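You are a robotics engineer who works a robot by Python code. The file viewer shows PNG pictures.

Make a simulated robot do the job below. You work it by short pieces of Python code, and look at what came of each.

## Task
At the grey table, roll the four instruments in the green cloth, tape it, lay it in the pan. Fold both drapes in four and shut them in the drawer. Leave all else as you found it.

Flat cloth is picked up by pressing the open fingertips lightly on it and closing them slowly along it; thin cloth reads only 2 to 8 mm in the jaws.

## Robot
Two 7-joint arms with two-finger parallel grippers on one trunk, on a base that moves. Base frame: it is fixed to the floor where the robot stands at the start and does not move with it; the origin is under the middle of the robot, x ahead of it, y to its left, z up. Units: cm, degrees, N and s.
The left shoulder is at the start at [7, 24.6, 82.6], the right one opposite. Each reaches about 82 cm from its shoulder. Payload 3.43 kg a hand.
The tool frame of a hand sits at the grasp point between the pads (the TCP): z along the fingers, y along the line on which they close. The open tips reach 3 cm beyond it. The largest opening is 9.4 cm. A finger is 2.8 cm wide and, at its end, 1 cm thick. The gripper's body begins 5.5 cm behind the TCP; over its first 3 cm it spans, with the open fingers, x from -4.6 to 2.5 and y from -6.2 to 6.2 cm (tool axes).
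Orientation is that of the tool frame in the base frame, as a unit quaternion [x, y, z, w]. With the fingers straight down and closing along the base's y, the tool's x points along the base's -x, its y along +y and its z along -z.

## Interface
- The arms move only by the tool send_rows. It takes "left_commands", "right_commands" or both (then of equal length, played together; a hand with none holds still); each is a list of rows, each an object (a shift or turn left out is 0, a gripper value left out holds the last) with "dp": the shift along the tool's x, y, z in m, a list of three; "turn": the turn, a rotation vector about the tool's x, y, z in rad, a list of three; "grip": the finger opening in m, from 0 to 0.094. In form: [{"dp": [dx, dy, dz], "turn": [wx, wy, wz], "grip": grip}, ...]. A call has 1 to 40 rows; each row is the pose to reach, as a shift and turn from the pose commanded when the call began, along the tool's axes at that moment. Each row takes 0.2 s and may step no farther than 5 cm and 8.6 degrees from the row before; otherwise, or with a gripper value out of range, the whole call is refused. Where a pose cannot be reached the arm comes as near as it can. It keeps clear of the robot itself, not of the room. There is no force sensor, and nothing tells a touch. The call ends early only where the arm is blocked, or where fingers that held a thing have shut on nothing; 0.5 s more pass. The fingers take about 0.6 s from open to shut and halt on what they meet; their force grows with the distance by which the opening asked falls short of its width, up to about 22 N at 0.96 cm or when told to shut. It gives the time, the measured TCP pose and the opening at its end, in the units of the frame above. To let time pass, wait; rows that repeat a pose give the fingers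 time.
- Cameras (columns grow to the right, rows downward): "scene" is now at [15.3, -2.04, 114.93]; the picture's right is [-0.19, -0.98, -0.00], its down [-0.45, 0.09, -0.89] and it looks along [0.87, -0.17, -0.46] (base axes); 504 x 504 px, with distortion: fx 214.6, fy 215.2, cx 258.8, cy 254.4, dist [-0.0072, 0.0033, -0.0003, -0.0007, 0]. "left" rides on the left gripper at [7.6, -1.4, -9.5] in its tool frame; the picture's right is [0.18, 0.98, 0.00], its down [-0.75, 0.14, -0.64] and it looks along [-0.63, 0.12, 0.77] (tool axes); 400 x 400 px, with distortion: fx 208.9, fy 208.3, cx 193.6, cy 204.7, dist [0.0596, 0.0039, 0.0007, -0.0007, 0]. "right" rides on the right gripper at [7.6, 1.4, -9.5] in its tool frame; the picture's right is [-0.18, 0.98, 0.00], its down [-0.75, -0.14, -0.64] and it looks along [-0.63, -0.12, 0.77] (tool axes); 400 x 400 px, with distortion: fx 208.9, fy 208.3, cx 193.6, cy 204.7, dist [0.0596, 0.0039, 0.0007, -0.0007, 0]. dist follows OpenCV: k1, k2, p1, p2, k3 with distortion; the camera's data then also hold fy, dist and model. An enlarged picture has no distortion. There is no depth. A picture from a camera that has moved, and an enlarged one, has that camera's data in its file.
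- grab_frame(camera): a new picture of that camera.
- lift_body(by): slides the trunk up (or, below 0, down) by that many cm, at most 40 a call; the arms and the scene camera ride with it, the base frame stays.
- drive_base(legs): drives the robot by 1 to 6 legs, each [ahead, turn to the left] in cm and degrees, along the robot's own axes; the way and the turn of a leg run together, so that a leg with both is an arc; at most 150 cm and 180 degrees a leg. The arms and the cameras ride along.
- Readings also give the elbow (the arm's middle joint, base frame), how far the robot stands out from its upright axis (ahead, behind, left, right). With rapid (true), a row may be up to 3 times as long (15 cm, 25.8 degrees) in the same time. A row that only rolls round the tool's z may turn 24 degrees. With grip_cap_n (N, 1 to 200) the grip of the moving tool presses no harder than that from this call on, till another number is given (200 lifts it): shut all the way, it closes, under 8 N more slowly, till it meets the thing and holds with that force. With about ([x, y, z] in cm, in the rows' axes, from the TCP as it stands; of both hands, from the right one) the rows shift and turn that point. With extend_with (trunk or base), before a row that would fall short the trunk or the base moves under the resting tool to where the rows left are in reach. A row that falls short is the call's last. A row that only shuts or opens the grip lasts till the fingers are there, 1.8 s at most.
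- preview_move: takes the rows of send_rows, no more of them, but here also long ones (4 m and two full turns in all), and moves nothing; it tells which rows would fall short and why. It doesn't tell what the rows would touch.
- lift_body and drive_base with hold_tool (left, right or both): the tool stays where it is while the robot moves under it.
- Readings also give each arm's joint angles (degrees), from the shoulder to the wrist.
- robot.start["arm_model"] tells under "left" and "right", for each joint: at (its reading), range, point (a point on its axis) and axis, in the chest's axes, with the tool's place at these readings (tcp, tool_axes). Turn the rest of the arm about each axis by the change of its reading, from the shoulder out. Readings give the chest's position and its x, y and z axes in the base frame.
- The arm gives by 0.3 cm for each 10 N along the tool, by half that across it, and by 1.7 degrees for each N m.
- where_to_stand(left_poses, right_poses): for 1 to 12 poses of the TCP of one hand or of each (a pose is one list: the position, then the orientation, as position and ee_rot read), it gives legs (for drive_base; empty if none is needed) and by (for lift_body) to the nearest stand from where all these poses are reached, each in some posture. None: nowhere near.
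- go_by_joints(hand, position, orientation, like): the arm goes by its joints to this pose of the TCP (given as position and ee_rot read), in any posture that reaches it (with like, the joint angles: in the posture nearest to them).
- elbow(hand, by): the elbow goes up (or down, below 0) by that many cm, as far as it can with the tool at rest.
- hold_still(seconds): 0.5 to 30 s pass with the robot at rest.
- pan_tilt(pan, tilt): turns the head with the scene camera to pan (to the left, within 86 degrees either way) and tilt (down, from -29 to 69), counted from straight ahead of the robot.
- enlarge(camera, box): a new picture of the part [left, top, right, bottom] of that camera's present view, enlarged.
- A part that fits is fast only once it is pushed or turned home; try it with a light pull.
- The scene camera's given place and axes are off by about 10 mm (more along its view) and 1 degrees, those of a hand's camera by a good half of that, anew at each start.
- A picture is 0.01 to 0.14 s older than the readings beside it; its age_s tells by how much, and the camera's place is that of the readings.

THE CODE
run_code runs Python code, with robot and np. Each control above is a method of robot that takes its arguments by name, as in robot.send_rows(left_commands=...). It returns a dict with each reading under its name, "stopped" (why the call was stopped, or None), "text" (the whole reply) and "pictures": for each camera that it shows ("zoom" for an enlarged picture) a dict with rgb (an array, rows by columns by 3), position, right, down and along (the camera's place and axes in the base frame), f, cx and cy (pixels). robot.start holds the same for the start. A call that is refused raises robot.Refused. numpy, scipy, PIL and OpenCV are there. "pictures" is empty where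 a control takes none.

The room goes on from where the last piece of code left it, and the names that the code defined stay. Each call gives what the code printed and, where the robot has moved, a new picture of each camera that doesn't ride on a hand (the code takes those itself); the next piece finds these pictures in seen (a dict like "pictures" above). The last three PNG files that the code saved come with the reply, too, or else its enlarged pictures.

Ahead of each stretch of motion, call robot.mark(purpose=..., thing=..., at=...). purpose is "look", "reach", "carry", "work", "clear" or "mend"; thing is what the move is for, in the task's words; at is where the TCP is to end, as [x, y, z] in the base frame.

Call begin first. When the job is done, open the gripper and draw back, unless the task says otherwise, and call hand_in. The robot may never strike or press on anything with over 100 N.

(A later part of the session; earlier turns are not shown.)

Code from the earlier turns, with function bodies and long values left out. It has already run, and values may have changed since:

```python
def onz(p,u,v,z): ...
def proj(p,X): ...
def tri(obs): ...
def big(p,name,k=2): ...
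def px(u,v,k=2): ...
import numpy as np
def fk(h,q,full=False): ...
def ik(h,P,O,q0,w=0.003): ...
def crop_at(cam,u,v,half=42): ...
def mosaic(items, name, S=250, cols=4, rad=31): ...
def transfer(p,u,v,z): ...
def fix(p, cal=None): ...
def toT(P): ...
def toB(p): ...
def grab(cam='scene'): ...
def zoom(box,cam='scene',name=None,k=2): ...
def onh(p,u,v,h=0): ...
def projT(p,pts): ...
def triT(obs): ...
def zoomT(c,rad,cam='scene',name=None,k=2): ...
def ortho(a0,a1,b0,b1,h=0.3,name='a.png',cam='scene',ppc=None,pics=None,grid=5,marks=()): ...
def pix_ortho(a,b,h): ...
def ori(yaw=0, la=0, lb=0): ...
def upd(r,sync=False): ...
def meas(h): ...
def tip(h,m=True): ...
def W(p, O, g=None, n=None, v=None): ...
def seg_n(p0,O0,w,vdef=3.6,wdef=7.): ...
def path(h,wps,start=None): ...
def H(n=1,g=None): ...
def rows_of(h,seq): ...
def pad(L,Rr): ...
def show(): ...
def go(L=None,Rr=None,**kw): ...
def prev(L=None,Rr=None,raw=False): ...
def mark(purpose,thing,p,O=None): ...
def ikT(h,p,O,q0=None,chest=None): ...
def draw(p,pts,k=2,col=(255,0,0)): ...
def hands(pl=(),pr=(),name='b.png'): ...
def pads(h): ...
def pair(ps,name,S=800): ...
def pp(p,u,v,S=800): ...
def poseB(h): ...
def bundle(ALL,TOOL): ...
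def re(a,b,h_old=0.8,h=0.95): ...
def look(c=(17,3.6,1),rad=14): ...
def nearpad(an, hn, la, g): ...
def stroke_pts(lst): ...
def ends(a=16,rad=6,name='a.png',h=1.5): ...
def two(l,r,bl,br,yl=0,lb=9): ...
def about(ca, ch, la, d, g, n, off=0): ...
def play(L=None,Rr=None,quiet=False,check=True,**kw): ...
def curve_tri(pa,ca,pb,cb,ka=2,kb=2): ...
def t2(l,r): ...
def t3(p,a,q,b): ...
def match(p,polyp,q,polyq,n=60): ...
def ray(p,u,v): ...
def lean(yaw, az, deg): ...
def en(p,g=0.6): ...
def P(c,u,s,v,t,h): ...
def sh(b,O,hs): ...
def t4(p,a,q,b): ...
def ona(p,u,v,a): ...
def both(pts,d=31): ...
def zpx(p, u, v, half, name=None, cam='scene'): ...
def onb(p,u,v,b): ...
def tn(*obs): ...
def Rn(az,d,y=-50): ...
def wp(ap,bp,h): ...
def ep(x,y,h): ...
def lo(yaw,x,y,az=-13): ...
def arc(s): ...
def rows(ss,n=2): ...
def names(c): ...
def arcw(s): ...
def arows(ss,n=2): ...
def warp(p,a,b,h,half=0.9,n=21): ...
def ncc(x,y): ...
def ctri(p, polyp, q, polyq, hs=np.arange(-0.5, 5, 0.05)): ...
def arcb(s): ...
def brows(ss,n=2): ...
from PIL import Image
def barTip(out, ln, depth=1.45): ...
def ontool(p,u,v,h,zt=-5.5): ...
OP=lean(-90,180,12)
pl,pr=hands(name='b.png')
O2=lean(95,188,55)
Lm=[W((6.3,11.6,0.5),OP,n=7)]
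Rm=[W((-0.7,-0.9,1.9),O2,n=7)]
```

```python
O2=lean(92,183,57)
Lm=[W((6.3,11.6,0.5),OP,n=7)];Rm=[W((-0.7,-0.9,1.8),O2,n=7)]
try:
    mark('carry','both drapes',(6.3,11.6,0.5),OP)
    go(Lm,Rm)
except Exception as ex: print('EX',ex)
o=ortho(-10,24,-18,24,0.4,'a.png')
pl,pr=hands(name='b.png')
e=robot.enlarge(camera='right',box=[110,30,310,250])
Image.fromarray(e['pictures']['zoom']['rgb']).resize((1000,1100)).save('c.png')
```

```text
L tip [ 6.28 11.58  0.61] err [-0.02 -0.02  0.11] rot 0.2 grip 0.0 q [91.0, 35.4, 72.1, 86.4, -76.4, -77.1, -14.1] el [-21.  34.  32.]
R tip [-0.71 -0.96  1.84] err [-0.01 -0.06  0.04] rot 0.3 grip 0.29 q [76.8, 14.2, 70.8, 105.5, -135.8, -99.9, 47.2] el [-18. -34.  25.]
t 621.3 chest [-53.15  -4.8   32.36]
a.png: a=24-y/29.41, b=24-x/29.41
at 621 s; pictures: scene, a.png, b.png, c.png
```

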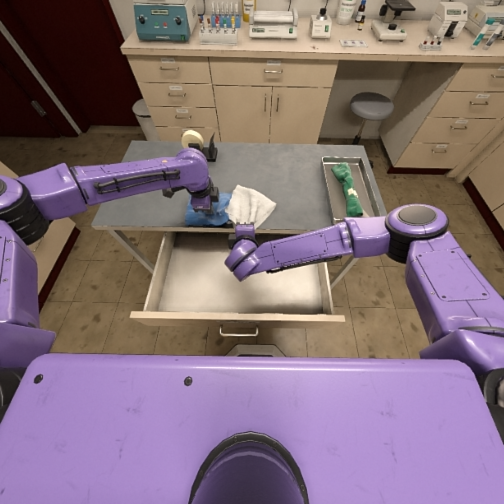

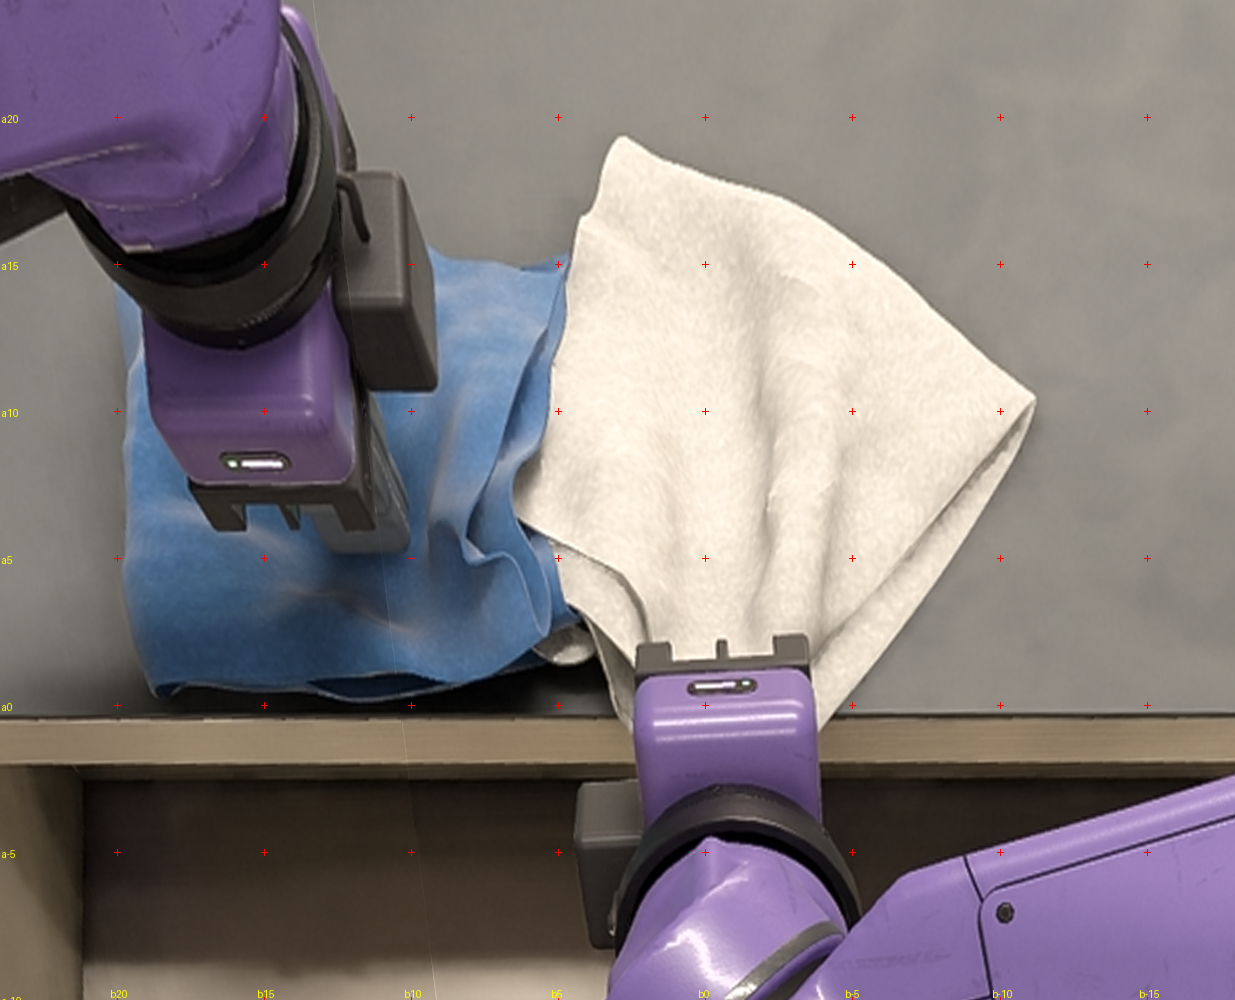

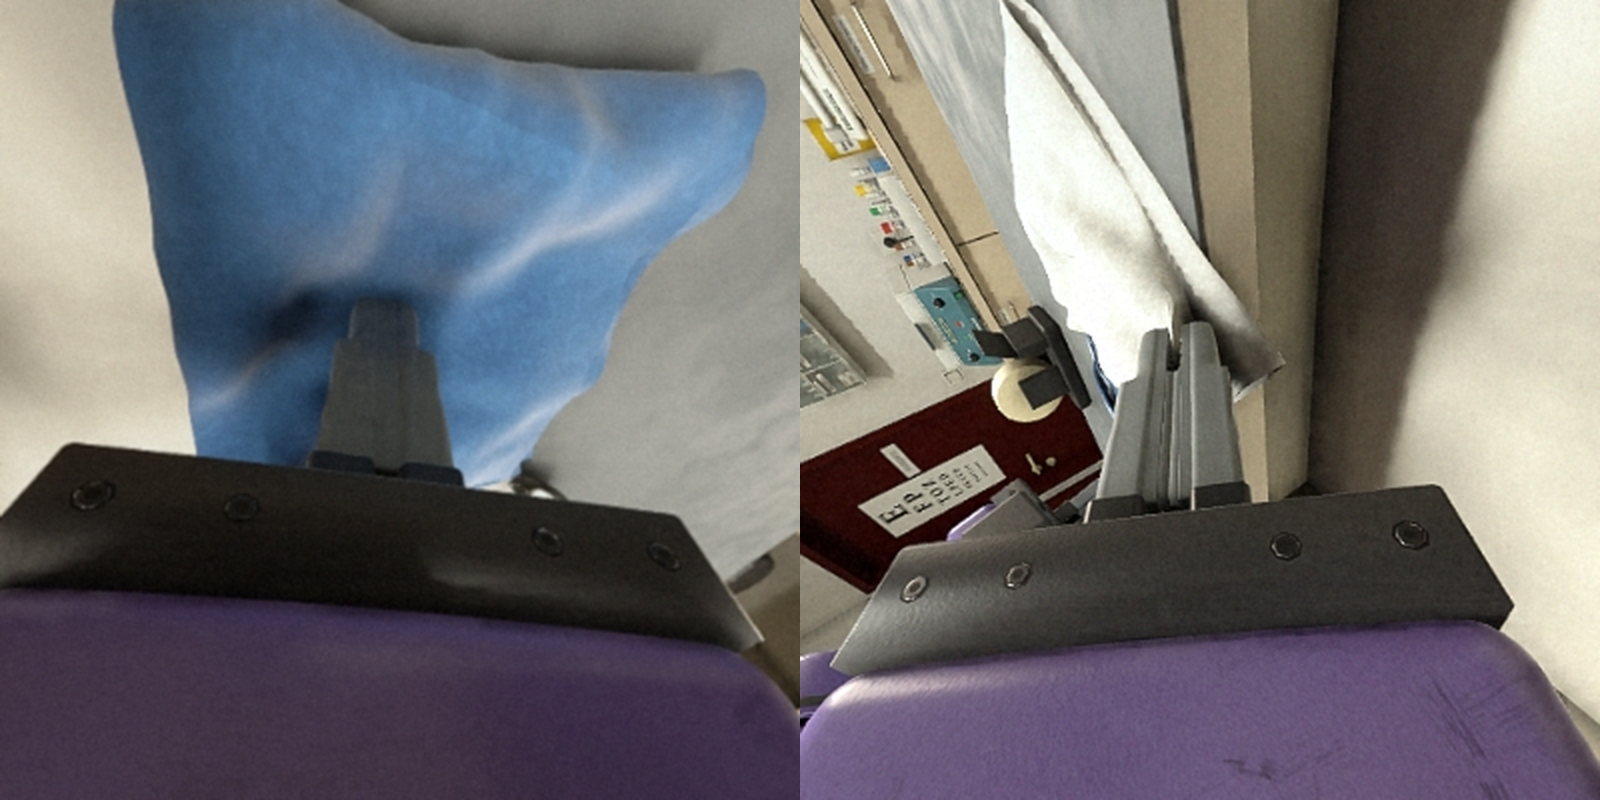

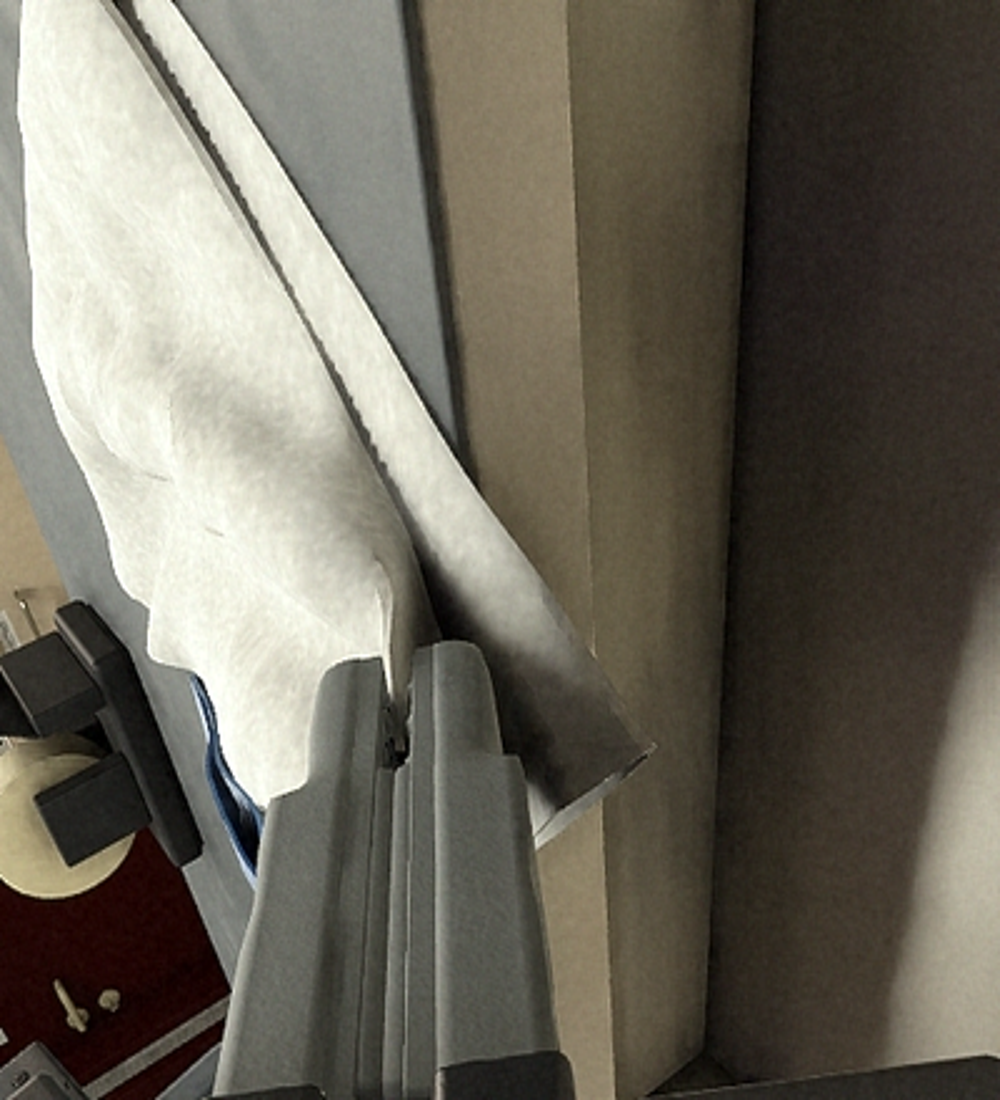

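```python
ez=e['pictures']['zoom']; print(ez['rgb'].shape)
for h in (0.8,0.3,-0.3,-1):
    print(h,[np.round(onh(pr,110+u/5,30+v/5,h),1) for u,v in [(655,745),(470,480),(535,848)]])
print(np.round(toT(np.array(pr['position'])),1))
print(pads('right'))
```

```text
(400, 400, 3)
0.8 [array([-4.9, -2.6,  0.8]), array([-1.7, -4.9,  0.8]), array([-2.2,  0.8,  0.8])]
0.3 [array([-4.3, -2. ,  0.3]), array([-0.9, -4.5,  0.3]), array([-1.5,  1.6,  0.3])]
-0.3 [array([-3.7, -1.3, -0.3]), array([ 0. , -4. , -0.3]), array([-0.6,  2.6, -0.3])]
-1 [array([-2.9, -0.6, -1. ]), array([ 1.1, -3.5, -1. ]), array([ 0.4,  3.7, -1. ])]
[-12.2 -10.1   7.6]
[array([-0.72,  0.45,  1.97]), array([-0.87,  0.44,  1.72]), array([-0.55, -2.35,  1.96]), array([-0.71, -2.36,  1.72])]
at 621 s; pictures: none, as the robot has not moved
```

```python
O3=lean(95,186,60)
Lm=[W((3.1,12.0,0.5),OP,n=5)];Rm=[W((-3.4,-2.0,1.6),O3,n=5)]
try:
    mark('carry','both drapes',(3.1,12.0,0.5),OP)
    go(Lm,Rm)
except Exception as ex: print('EX',ex)
o=ortho(-12,22,-18,24,0.4,'a.png')
pl,pr=hands(name='b.png')
e=robot.enlarge(camera='right',box=[110,30,310,230])
Image.fromarray(e['pictures']['zoom']['rgb']).resize((1000,1000)).save('c.png')
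```

```text
L tip [ 3.05 11.97  0.61] err [-0.05 -0.03  0.11] rot 0.2 grip 0.0 q [93.1, 39.8, 69.7, 95.5, -78.6, -76.6, -9.4] el [-22.  36.  33.]
R tip [-3.41 -2.02  1.68] err [-0.01 -0.02  0.08] rot 0.3 grip 0.29 q [77.4, 17.2, 66.4, 112.4, -141.4, -101.6, 49.5] el [-19. -35.  25.]
t 622.8 chest [-53.18  -4.82  32.36]
a.png: a=22-y/29.41, b=24-x/29.41
at 623 s; pictures: scene, a.png, b.png, c.png
```

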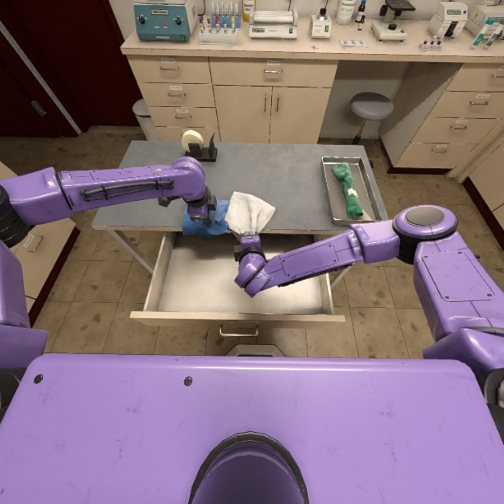

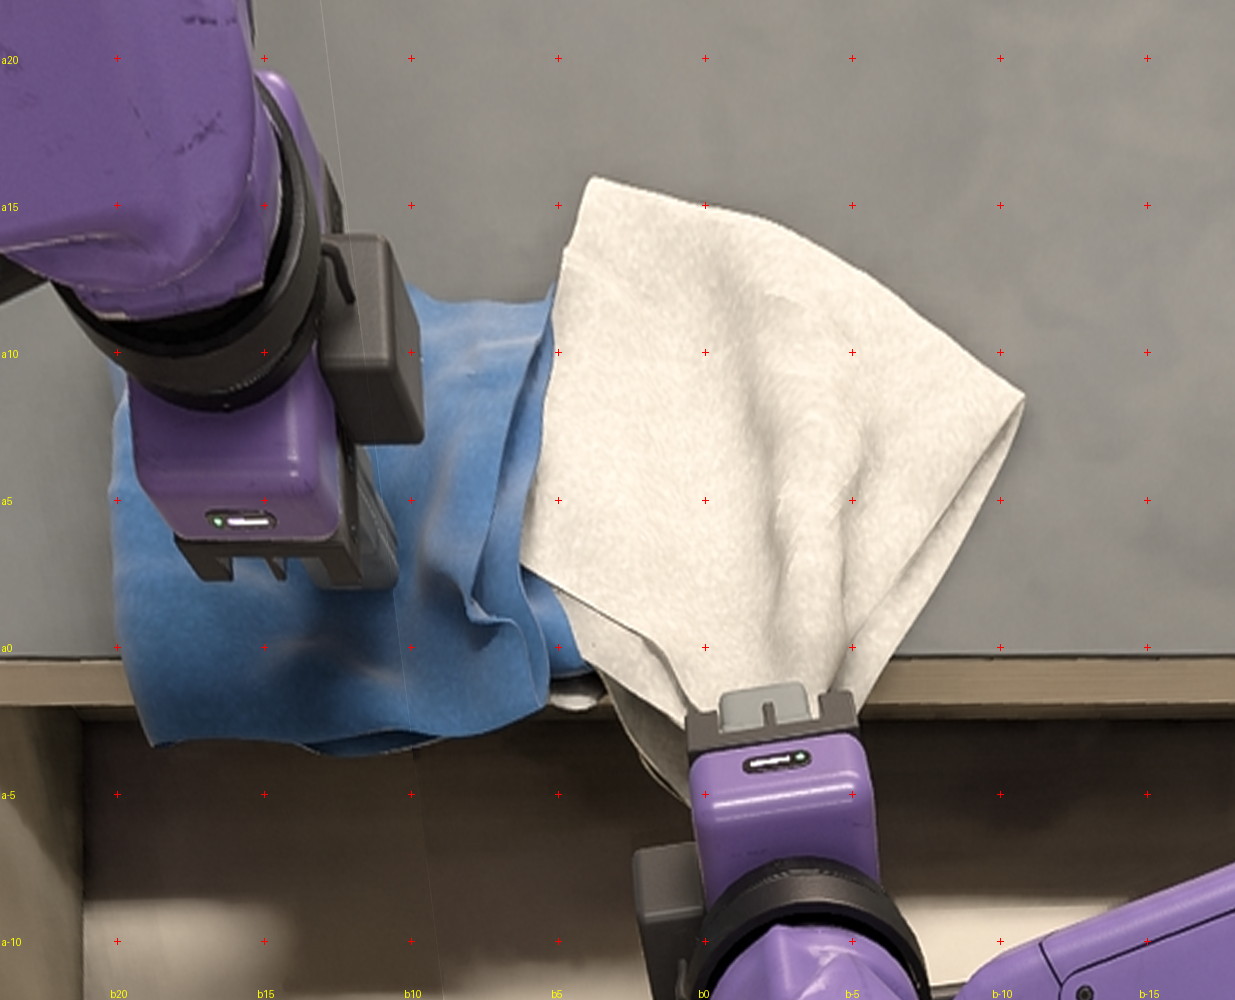

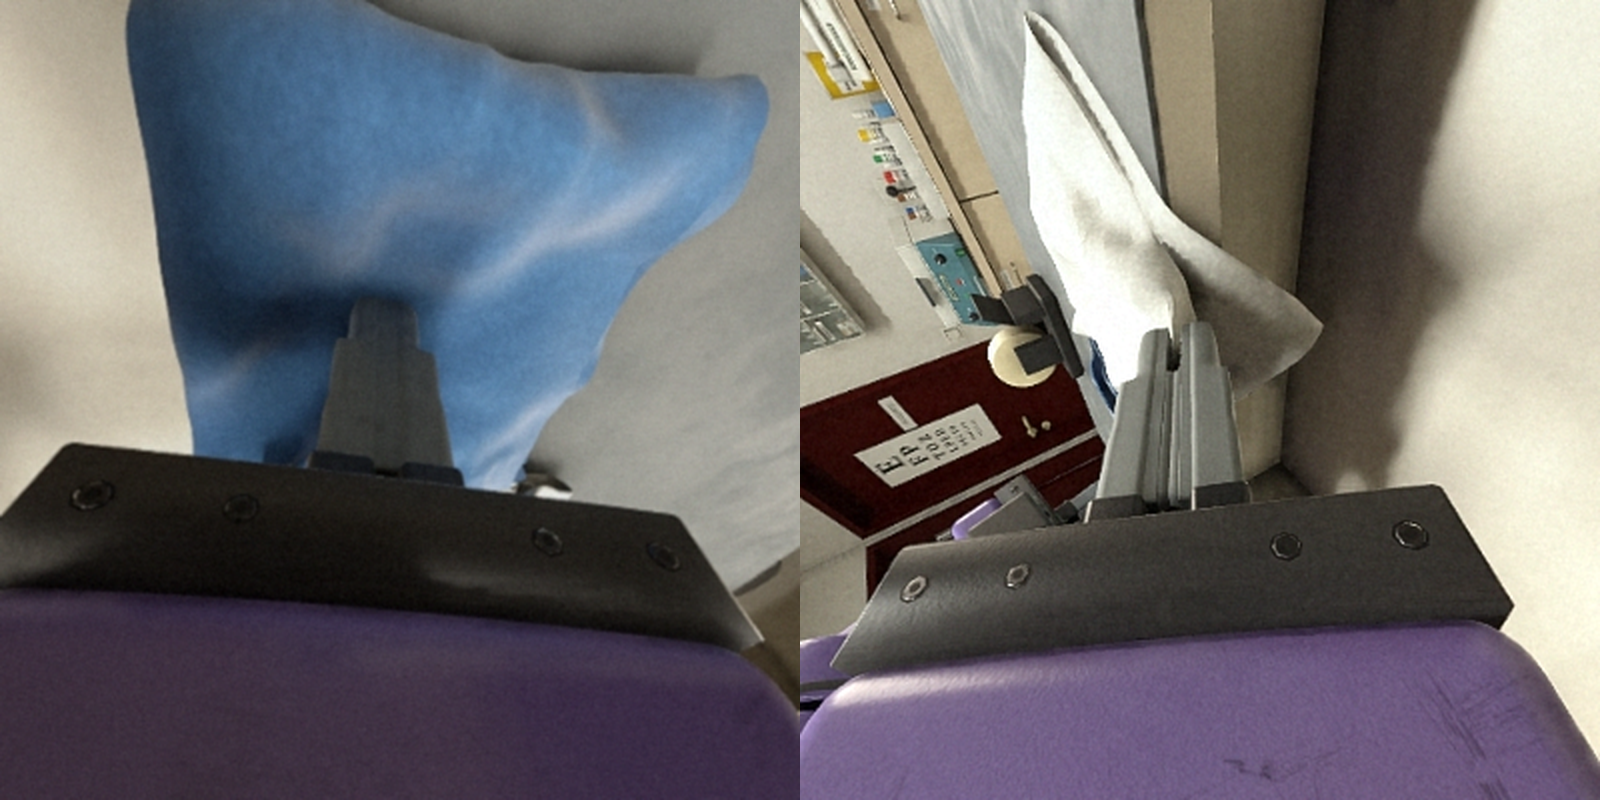

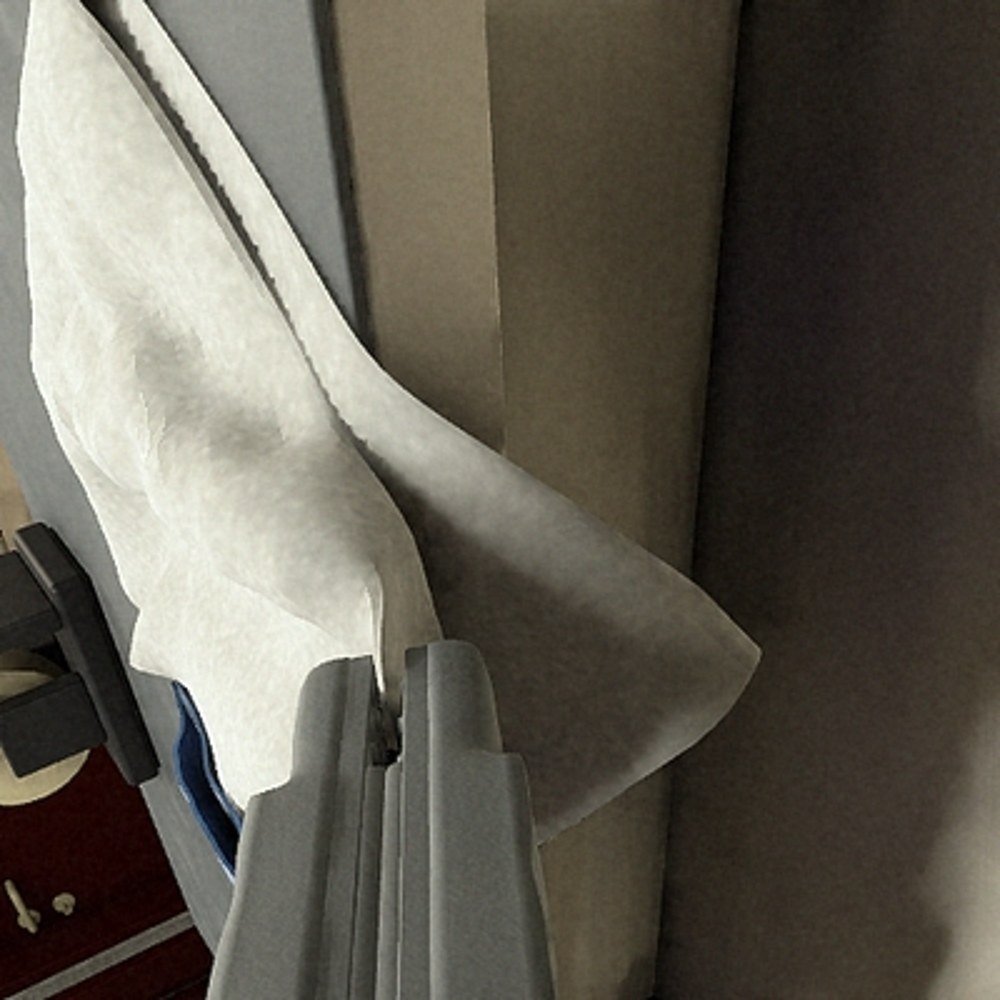

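```python
for b in (-1,-2,-3,-4):
    print(b,[np.round(onb(pr,110+u/5,30+v/5,b),1) for u,v in [(762,652),(690,580),(540,842)]])
print(np.round(ona(pr,110+370/5,30+355/5,0),1))
for ln in (75,80,85,90):
  for az in (180,186,192):
    q,err,el=ikT('right',(-1.5,-2.3,-1.0),lean(az-90,az,ln)); print(ln,az,np.round(q),np.round(err,2),np.round(el))
```

```text
-1 [array([-4. , -1. , -4.9]), array([-1.5, -1. , -5.5]), array([-5.4, -1. ,  0.7])]
-2 [array([-4.9, -2. , -3.8]), array([-2.7, -2. , -4.4]), array([-6.3, -2. ,  1.3])]
-3 [array([-5.9, -3. , -2.7]), array([-3.8, -3. , -3.2]), array([-7.1, -3. ,  1.9])]
-4 [array([-6.9, -4. , -1.7]), array([-5. , -4. , -2.1]), array([-7.9, -4. ,  2.4])]
[ 0.  -6.1 -0.2]
75 180 [  67.   11.   63.   99. -154. -114.   64.] 0.0 [-20. -32.  20.]
75 186 [  73.   13.   57.  103. -160. -104.   59.] 0.0 [-19. -34.  23.]
75 192 [  82.   13.   49.  106. -164.  -94.   57.] 0.0 [-18. -34.  26.]
80 180 [  65.   10.   62.   96. -159. -116.   67.] 0.0 [-20. -32.  19.]
80 186 [  72.   12.   55.  101. -164. -107.   62.] 0.0 [-19. -33.  22.]
80 192 [  84.    9.   43.  104. -164. -100.   65.] 0.0 [-18. -32.  27.]
85 180 [  63.    8.   61.   93. -163. -119.   69.] 0.0 [-21. -31.  18.]
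85 186 [  73.    9.   51.   98. -164. -112.   68.] 0.0 [-19. -32.  22.]
85 192 [  84.    5.   39.  102. -164. -105.   71.] 0.0 [-18. -30.  27.]
90 180 [  63.    6.   58.   89. -164. -122.   74.] 0.0 [-21. -30.  18.]
90 186 [  73.    6.   47.   95. -164. -116.   73.] 0.0 [-19. -30.  22.]
90 192 [  83.    2.   35.   99. -164. -110.   76.] 0.0 [-18. -29.  27.]
at 623 s; pictures: none, as the robot has not moved
```

```python
O70=lean(96,186,70)
Rm=[W((-3.6,-2.2,0.3),lean(96,186,66),n=2),H(1,g=1.8),W((-7.6,-2.7,0.6),O70,g=4.5,n=3),W((-7.4,-3.0,-1.0),O70,g=8.6,n=3)]
print(prev(None,Rm)['text'][:400])
try:
    mark('reach','white drape',(-7.4,-3.0,-1.0),O70)
    go(None,Rm)
except Exception as ex: print('EX',ex)
o=ortho(-12,22,-18,24,0.4,'a.png')
pl,pr=hands(name='b.png')
e=robot.enlarge(camera='right',box=[90,30,310,250])
Image.fromarray(e['pictures']['zoom']['rgb']).resize((1100,1100)).save('c.png')
```

```text
9 rows: every row is in reach
every row is in reach
L tip [ 3.06 11.96  0.6 ] err [-0.04 -0.04  0.1 ] rot 0.2 grip 0.0 q [93.2, 39.8, 69.8, 95.4, -78.5, -76.7, -9.4] el [-22.  36.  33.]
R tip [-7.38 -3.01 -0.89] err [ 0.02 -0.01  0.11] rot 0.3 grip 8.56 q [77.4, 11.3, 52.8, 113.4, -146.6, -115.4, 68.2] el [-18. -33.  24.]
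t 625.4 chest [-53.17  -4.8   32.31]
a.png: a=22-y/29.41, b=24-x/29.41
at 625 s; pictures: scene, a.png, b.png, c.png
```

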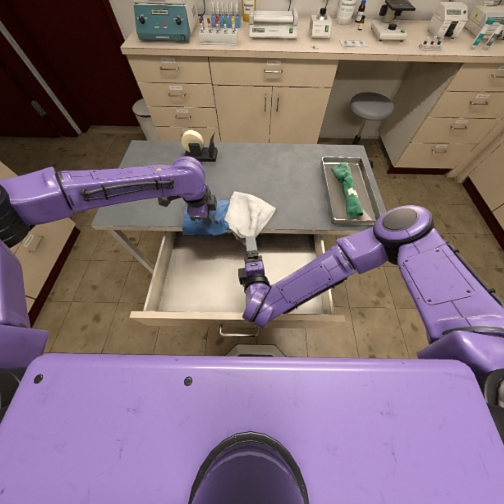

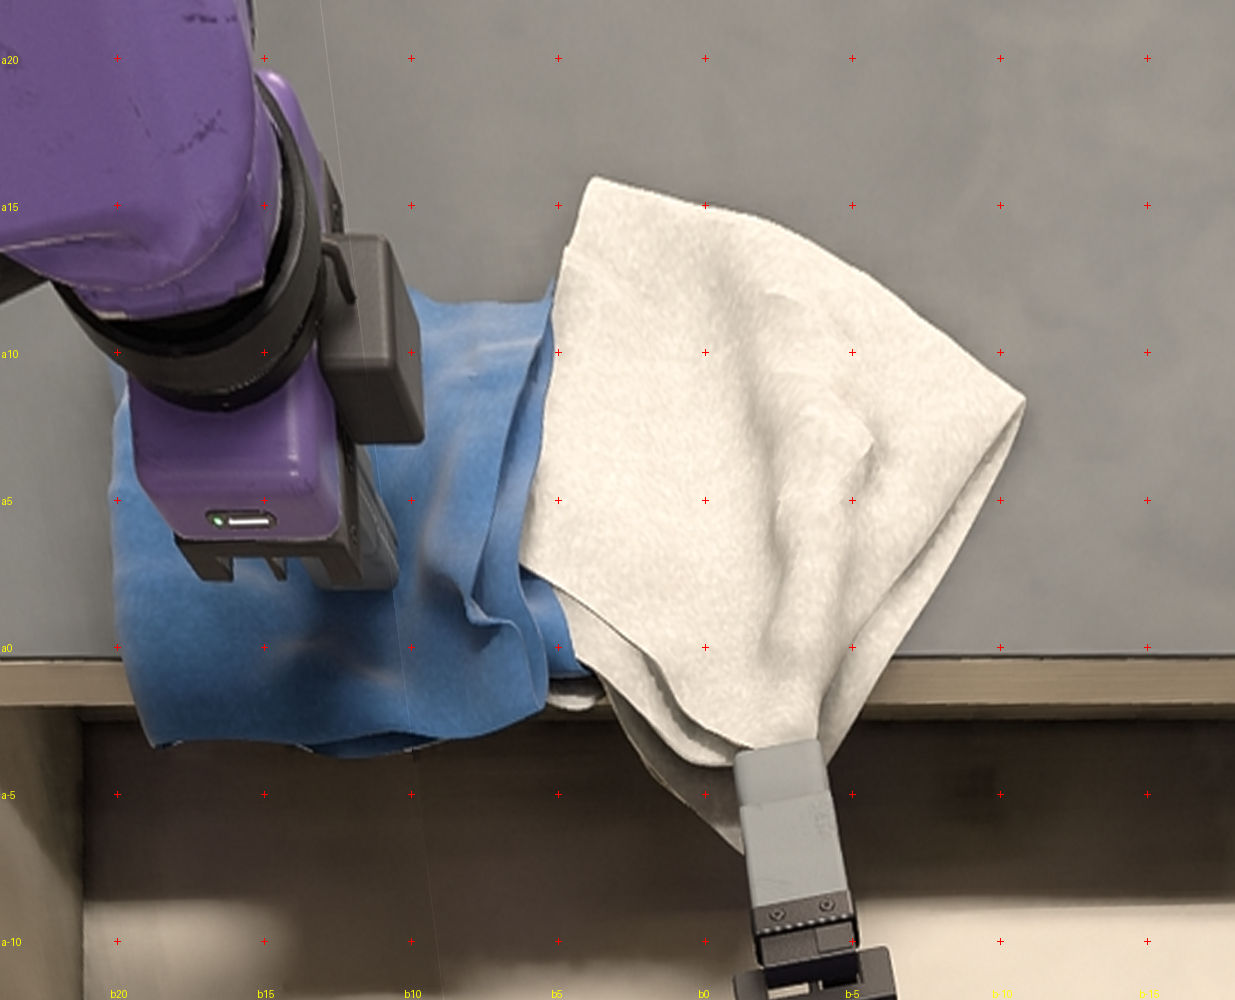

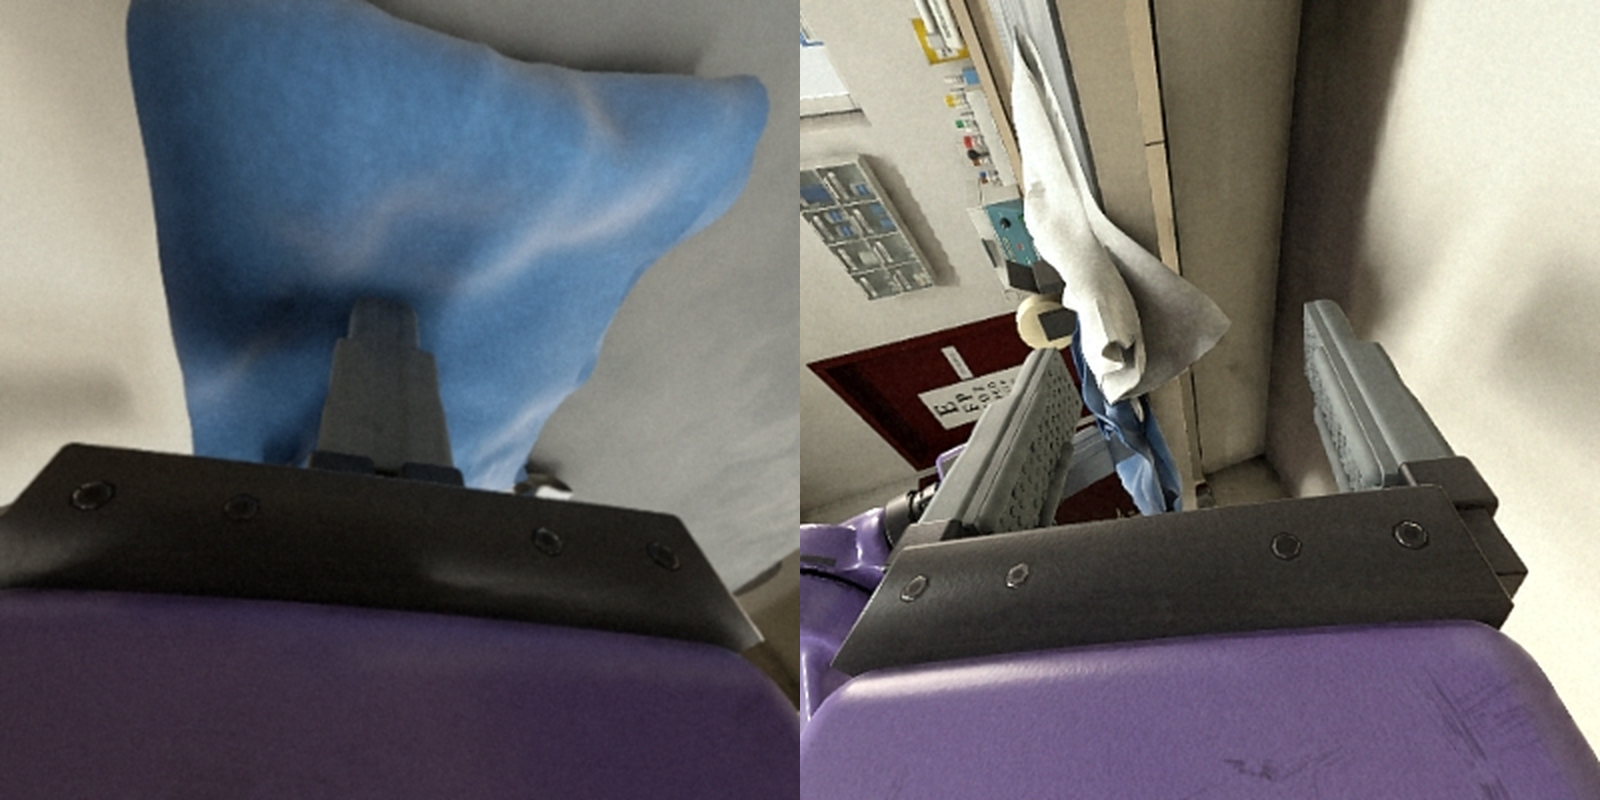

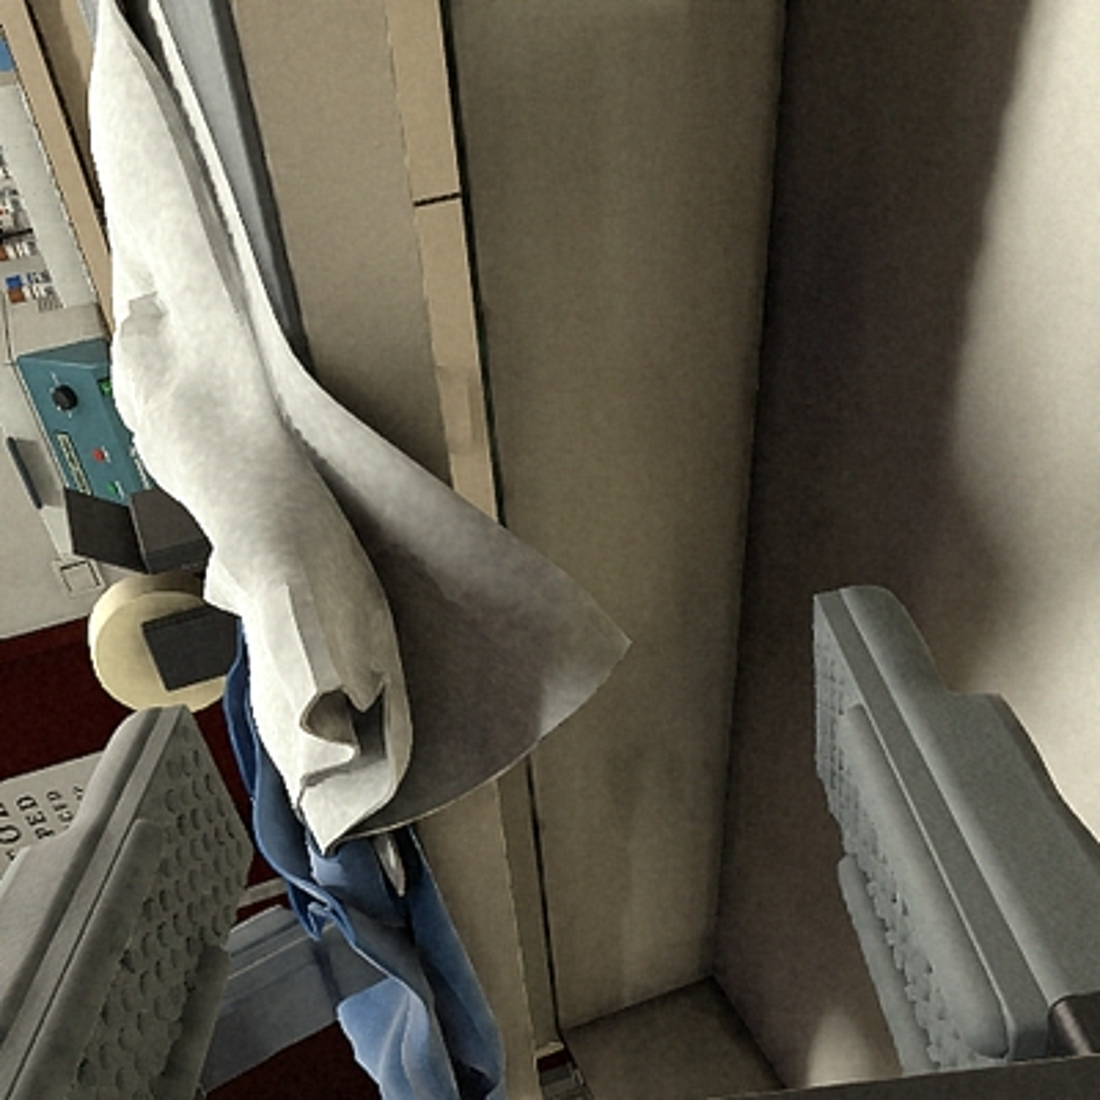

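```python
for b in (-1,-2,-2.5,-3,-4):
    print(b,[np.round(onb(pr,90+u/5,30+v/5,b),1) for u,v in [(631,642),(385,680),(305,715),(325,852),(412,740)]])
print(np.round(toT(np.array(pr['position'])),1))
```

```text
-1 [array([-3.4, -1. , -4.7]), array([-2.3, -1. , -0. ]), array([-2.7, -1. ,  1.6]), array([-6.4, -1. ,  2.2]), array([-4.3, -1. ,  0. ])]
-2 [array([-4.7, -2. , -4.1]), array([-3.7, -2. ,  0.2]), array([-4. , -2. ,  1.7]), array([-7.4, -2. ,  2.2]), array([-5.5, -2. ,  0.2])]
-2.5 [array([-5.3, -2.5, -3.9]), array([-4.4, -2.5,  0.3]), array([-4.7, -2.5,  1.7]), array([-7.9, -2.5,  2.2]), array([-6.1, -2.5,  0.3])]
-3 [array([-6. , -3. , -3.6]), array([-5.1, -3. ,  0.4]), array([-5.4, -3. ,  1.8]), array([-8.4, -3. ,  2.2]), array([-6.7, -3. ,  0.4])]
-4 [array([-7.3, -4. , -3. ]), array([-6.4, -4. ,  0.6]), array([-6.7, -4. ,  1.8]), array([-9.5, -4. ,  2.2]), array([-7.9, -4. ,  0.6])]
[-19.  -13.1   2.4]
at 625 s; pictures: none, as the robot has not moved
```

```python
Rm=[W((-4.5,-2.7,-1.75),O70,g=9.2,n=2),W((0.77,-2.15,-1.8),O70,n=3)]
try:
    mark('reach','white drape',(-1.7,-2.3,0.05),O70)
    go(None,Rm)
    e=robot.enlarge(camera='right',box=[90,30,330,270])
    Image.fromarray(e['pictures']['zoom']['rgb']).resize((960,960)).save('a.png')
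    go(None,[W((-0.47,-2.2,-0.5),O70,g=6.6,n=4),W((-1.28,-2.3,0.39),O70,g=3.6,n=4)])
except Exception as ex: print('EX',ex)
e=robot.enlarge(camera='right',box=[90,30,330,270])
Image.fromarray(e['pictures']['zoom']['rgb']).resize((960,960)).save('c.png')
z=zoomT((-1,-1,0),10,'scene','b.png')
```

```text
L tip [ 3.07 11.95  0.6 ] err [-0.03 -0.05  0.1 ] rot 0.2 grip 0.0 q [93.2, 39.8, 69.8, 95.4, -78.5, -76.7, -9.4] el [-22.  36.  33.]
R tip [ 0.79 -2.19 -1.71] err [ 0.02 -0.04  0.09] rot 0.3 grip 9.15 q [83.7, 7.2, 49.9, 100.2, -149.3, -96.4, 63.5] el [-17. -31.  27.]
t 626.9 chest [-53.16  -4.81  32.31]
L tip [ 3.07 11.97  0.6 ] err [-0.03 -0.03  0.1 ] rot 0.2 grip 0.0 q [91.9, 40.0, 71.0, 95.3, -79.1, -77.4, -9.3] el [-22.  36.  32.]
R tip [-1.22 -2.38  0.46] err [ 0.06 -0.08  0.07] rot 0.1 grip 3.59 q [84.2, 9.8, 52.5, 106.5, -147.3, -101.5, 62.9] el [-18. -32.  28.]
t 628.8 chest [-53.17  -4.82  32.5 ]
at 629 s; pictures: scene, a.png, c.png, b.png
```

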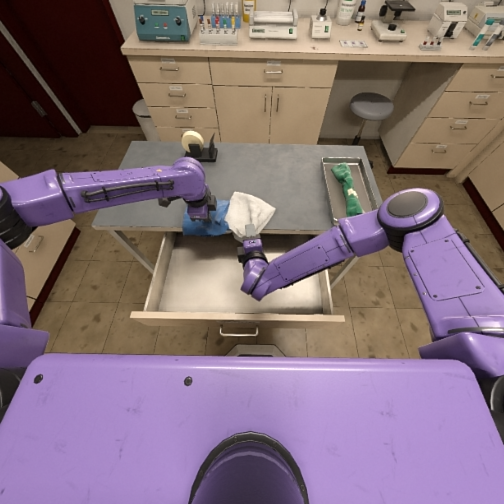

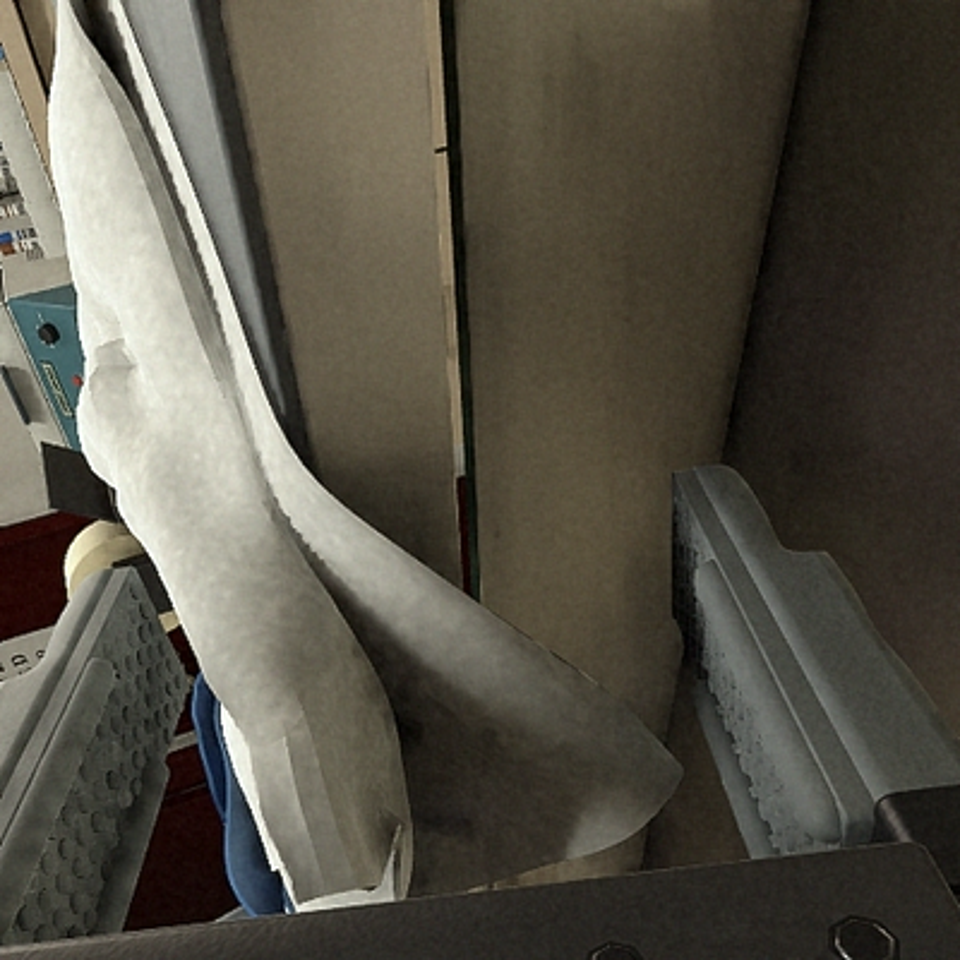

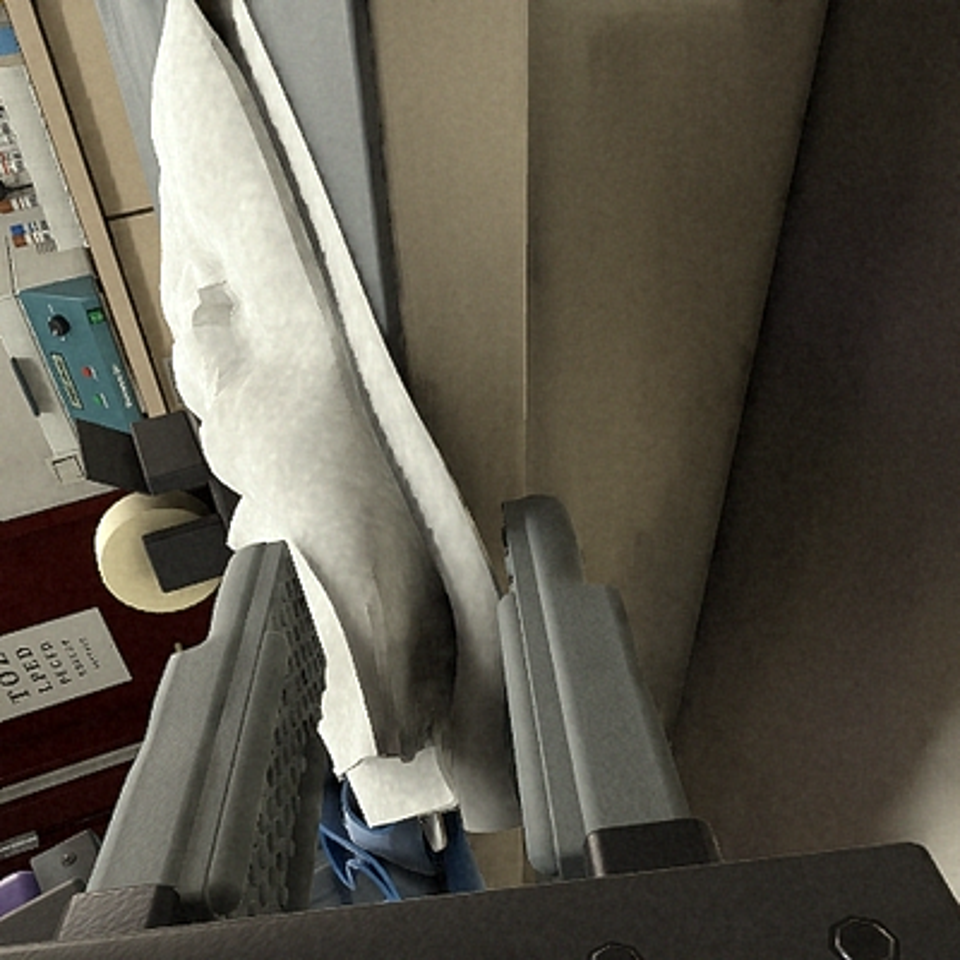

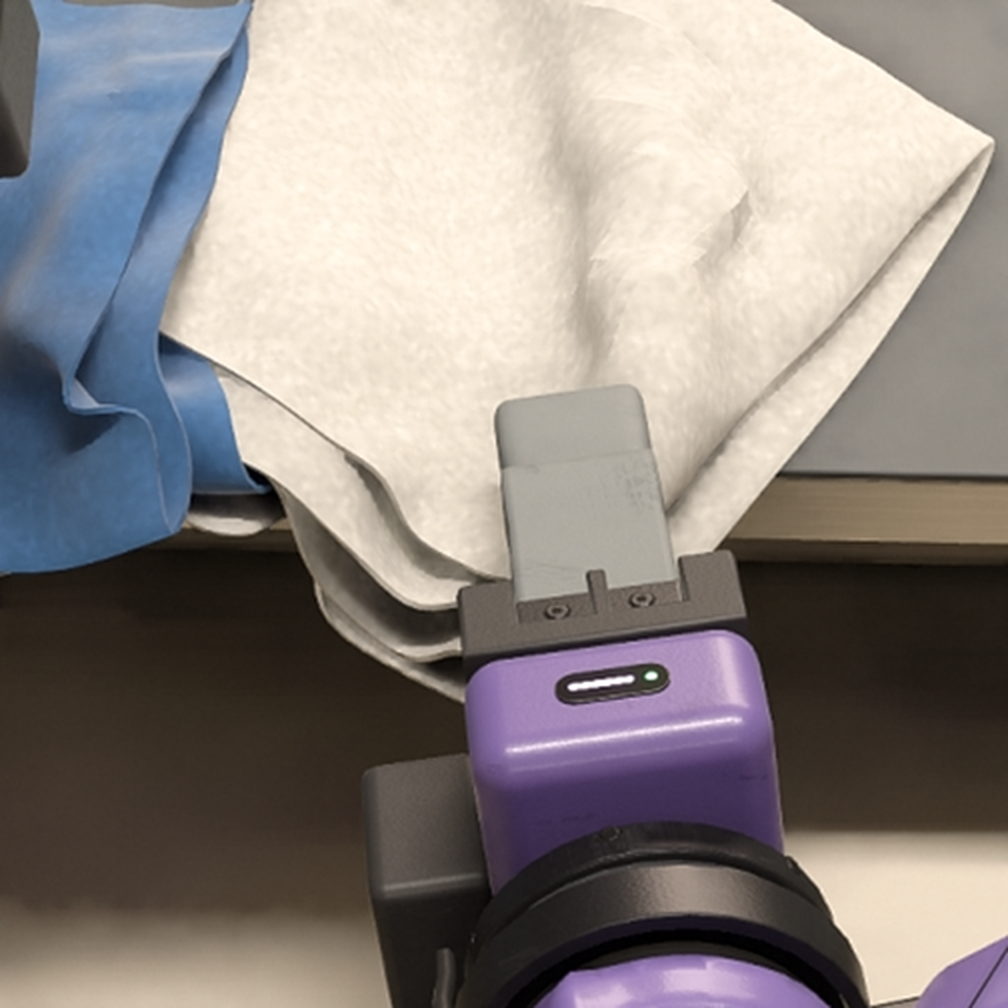

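```python
OB=lean(-94,176,65)
Lm=[W((3.1,12.2,3.0),OP,n=2),W((-1,12.8,5.0),lean(-91,179,28),g=2,n=3),W((-5.5,13.3,3.2),lean(-93,177,50),g=4.5,n=3),W((-6.0,13.4,0.9),OB,g=5.2,n=3)]
print(prev(Lm,None)['text'][:500])
try:
    mark('reach','white drape',(-1.55,-2.35,0.1),O70)
    go(None,[W((-1.55,-2.35,0.1),O70,g=0.9,n=3),H(1,g=0)])
    mark('reach','blue drape',(-6.0,13.4,0.9),OB)
    go(Lm,None)
except Exception as ex: print('EX',ex)
o=ortho(-12,22,-18,24,0.4,'a.png')
pl,pr=hands(name='b.png')
e=robot.enlarge(camera='left',box=[80,20,300,240])
Image.fromarray(en(e['pictures']['zoom'])['rgb'] if isinstance(en(e['pictures']['zoom']),dict) else en(e['pictures']['zoom'])).resize((1100,1100)).save('c.png')
```

```text
11 rows: every row is in reach
every row is in reach
L tip [ 3.07 11.97  0.6 ] err [-0.03 -0.03  0.1 ] rot 0.2 grip 0.0 q [91.9, 40.0, 71.0, 95.3, -79.1, -77.4, -9.3] el [-22.  36.  32.]
R tip [-1.52 -2.36  0.15] err [ 0.03 -0.01  0.05] rot 0.1 grip 0.86 q [83.7, 9.7, 52.3, 106.5, -147.4, -102.1, 63.3] el [-18. -32.  27.]
t 634.5 chest [-53.16  -4.81  32.5 ]
L tip [-6.05 13.44  0.93] err [-0.05  0.04  0.03] rot 0.2 grip 5.24 q [106.3, 35.2, 23.1, 133.4, -163.5, -94.4, 75.5] el [-22.  36.  37.]
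R tip [-1.53 -2.33  0.15] err [0.02 0.02 0.05] rot 0.1 grip 0.86 q [83.8, 9.8, 52.5, 106.7, -147.3, -102.1, 63.2] el [-18. -32.  27.]
t 637.5 chest [-53.16  -4.77  32.34]
a.png: a=22-y/29.41, b=24-x/29.41
at 638 s; pictures: scene, a.png, b.png, c.png
```

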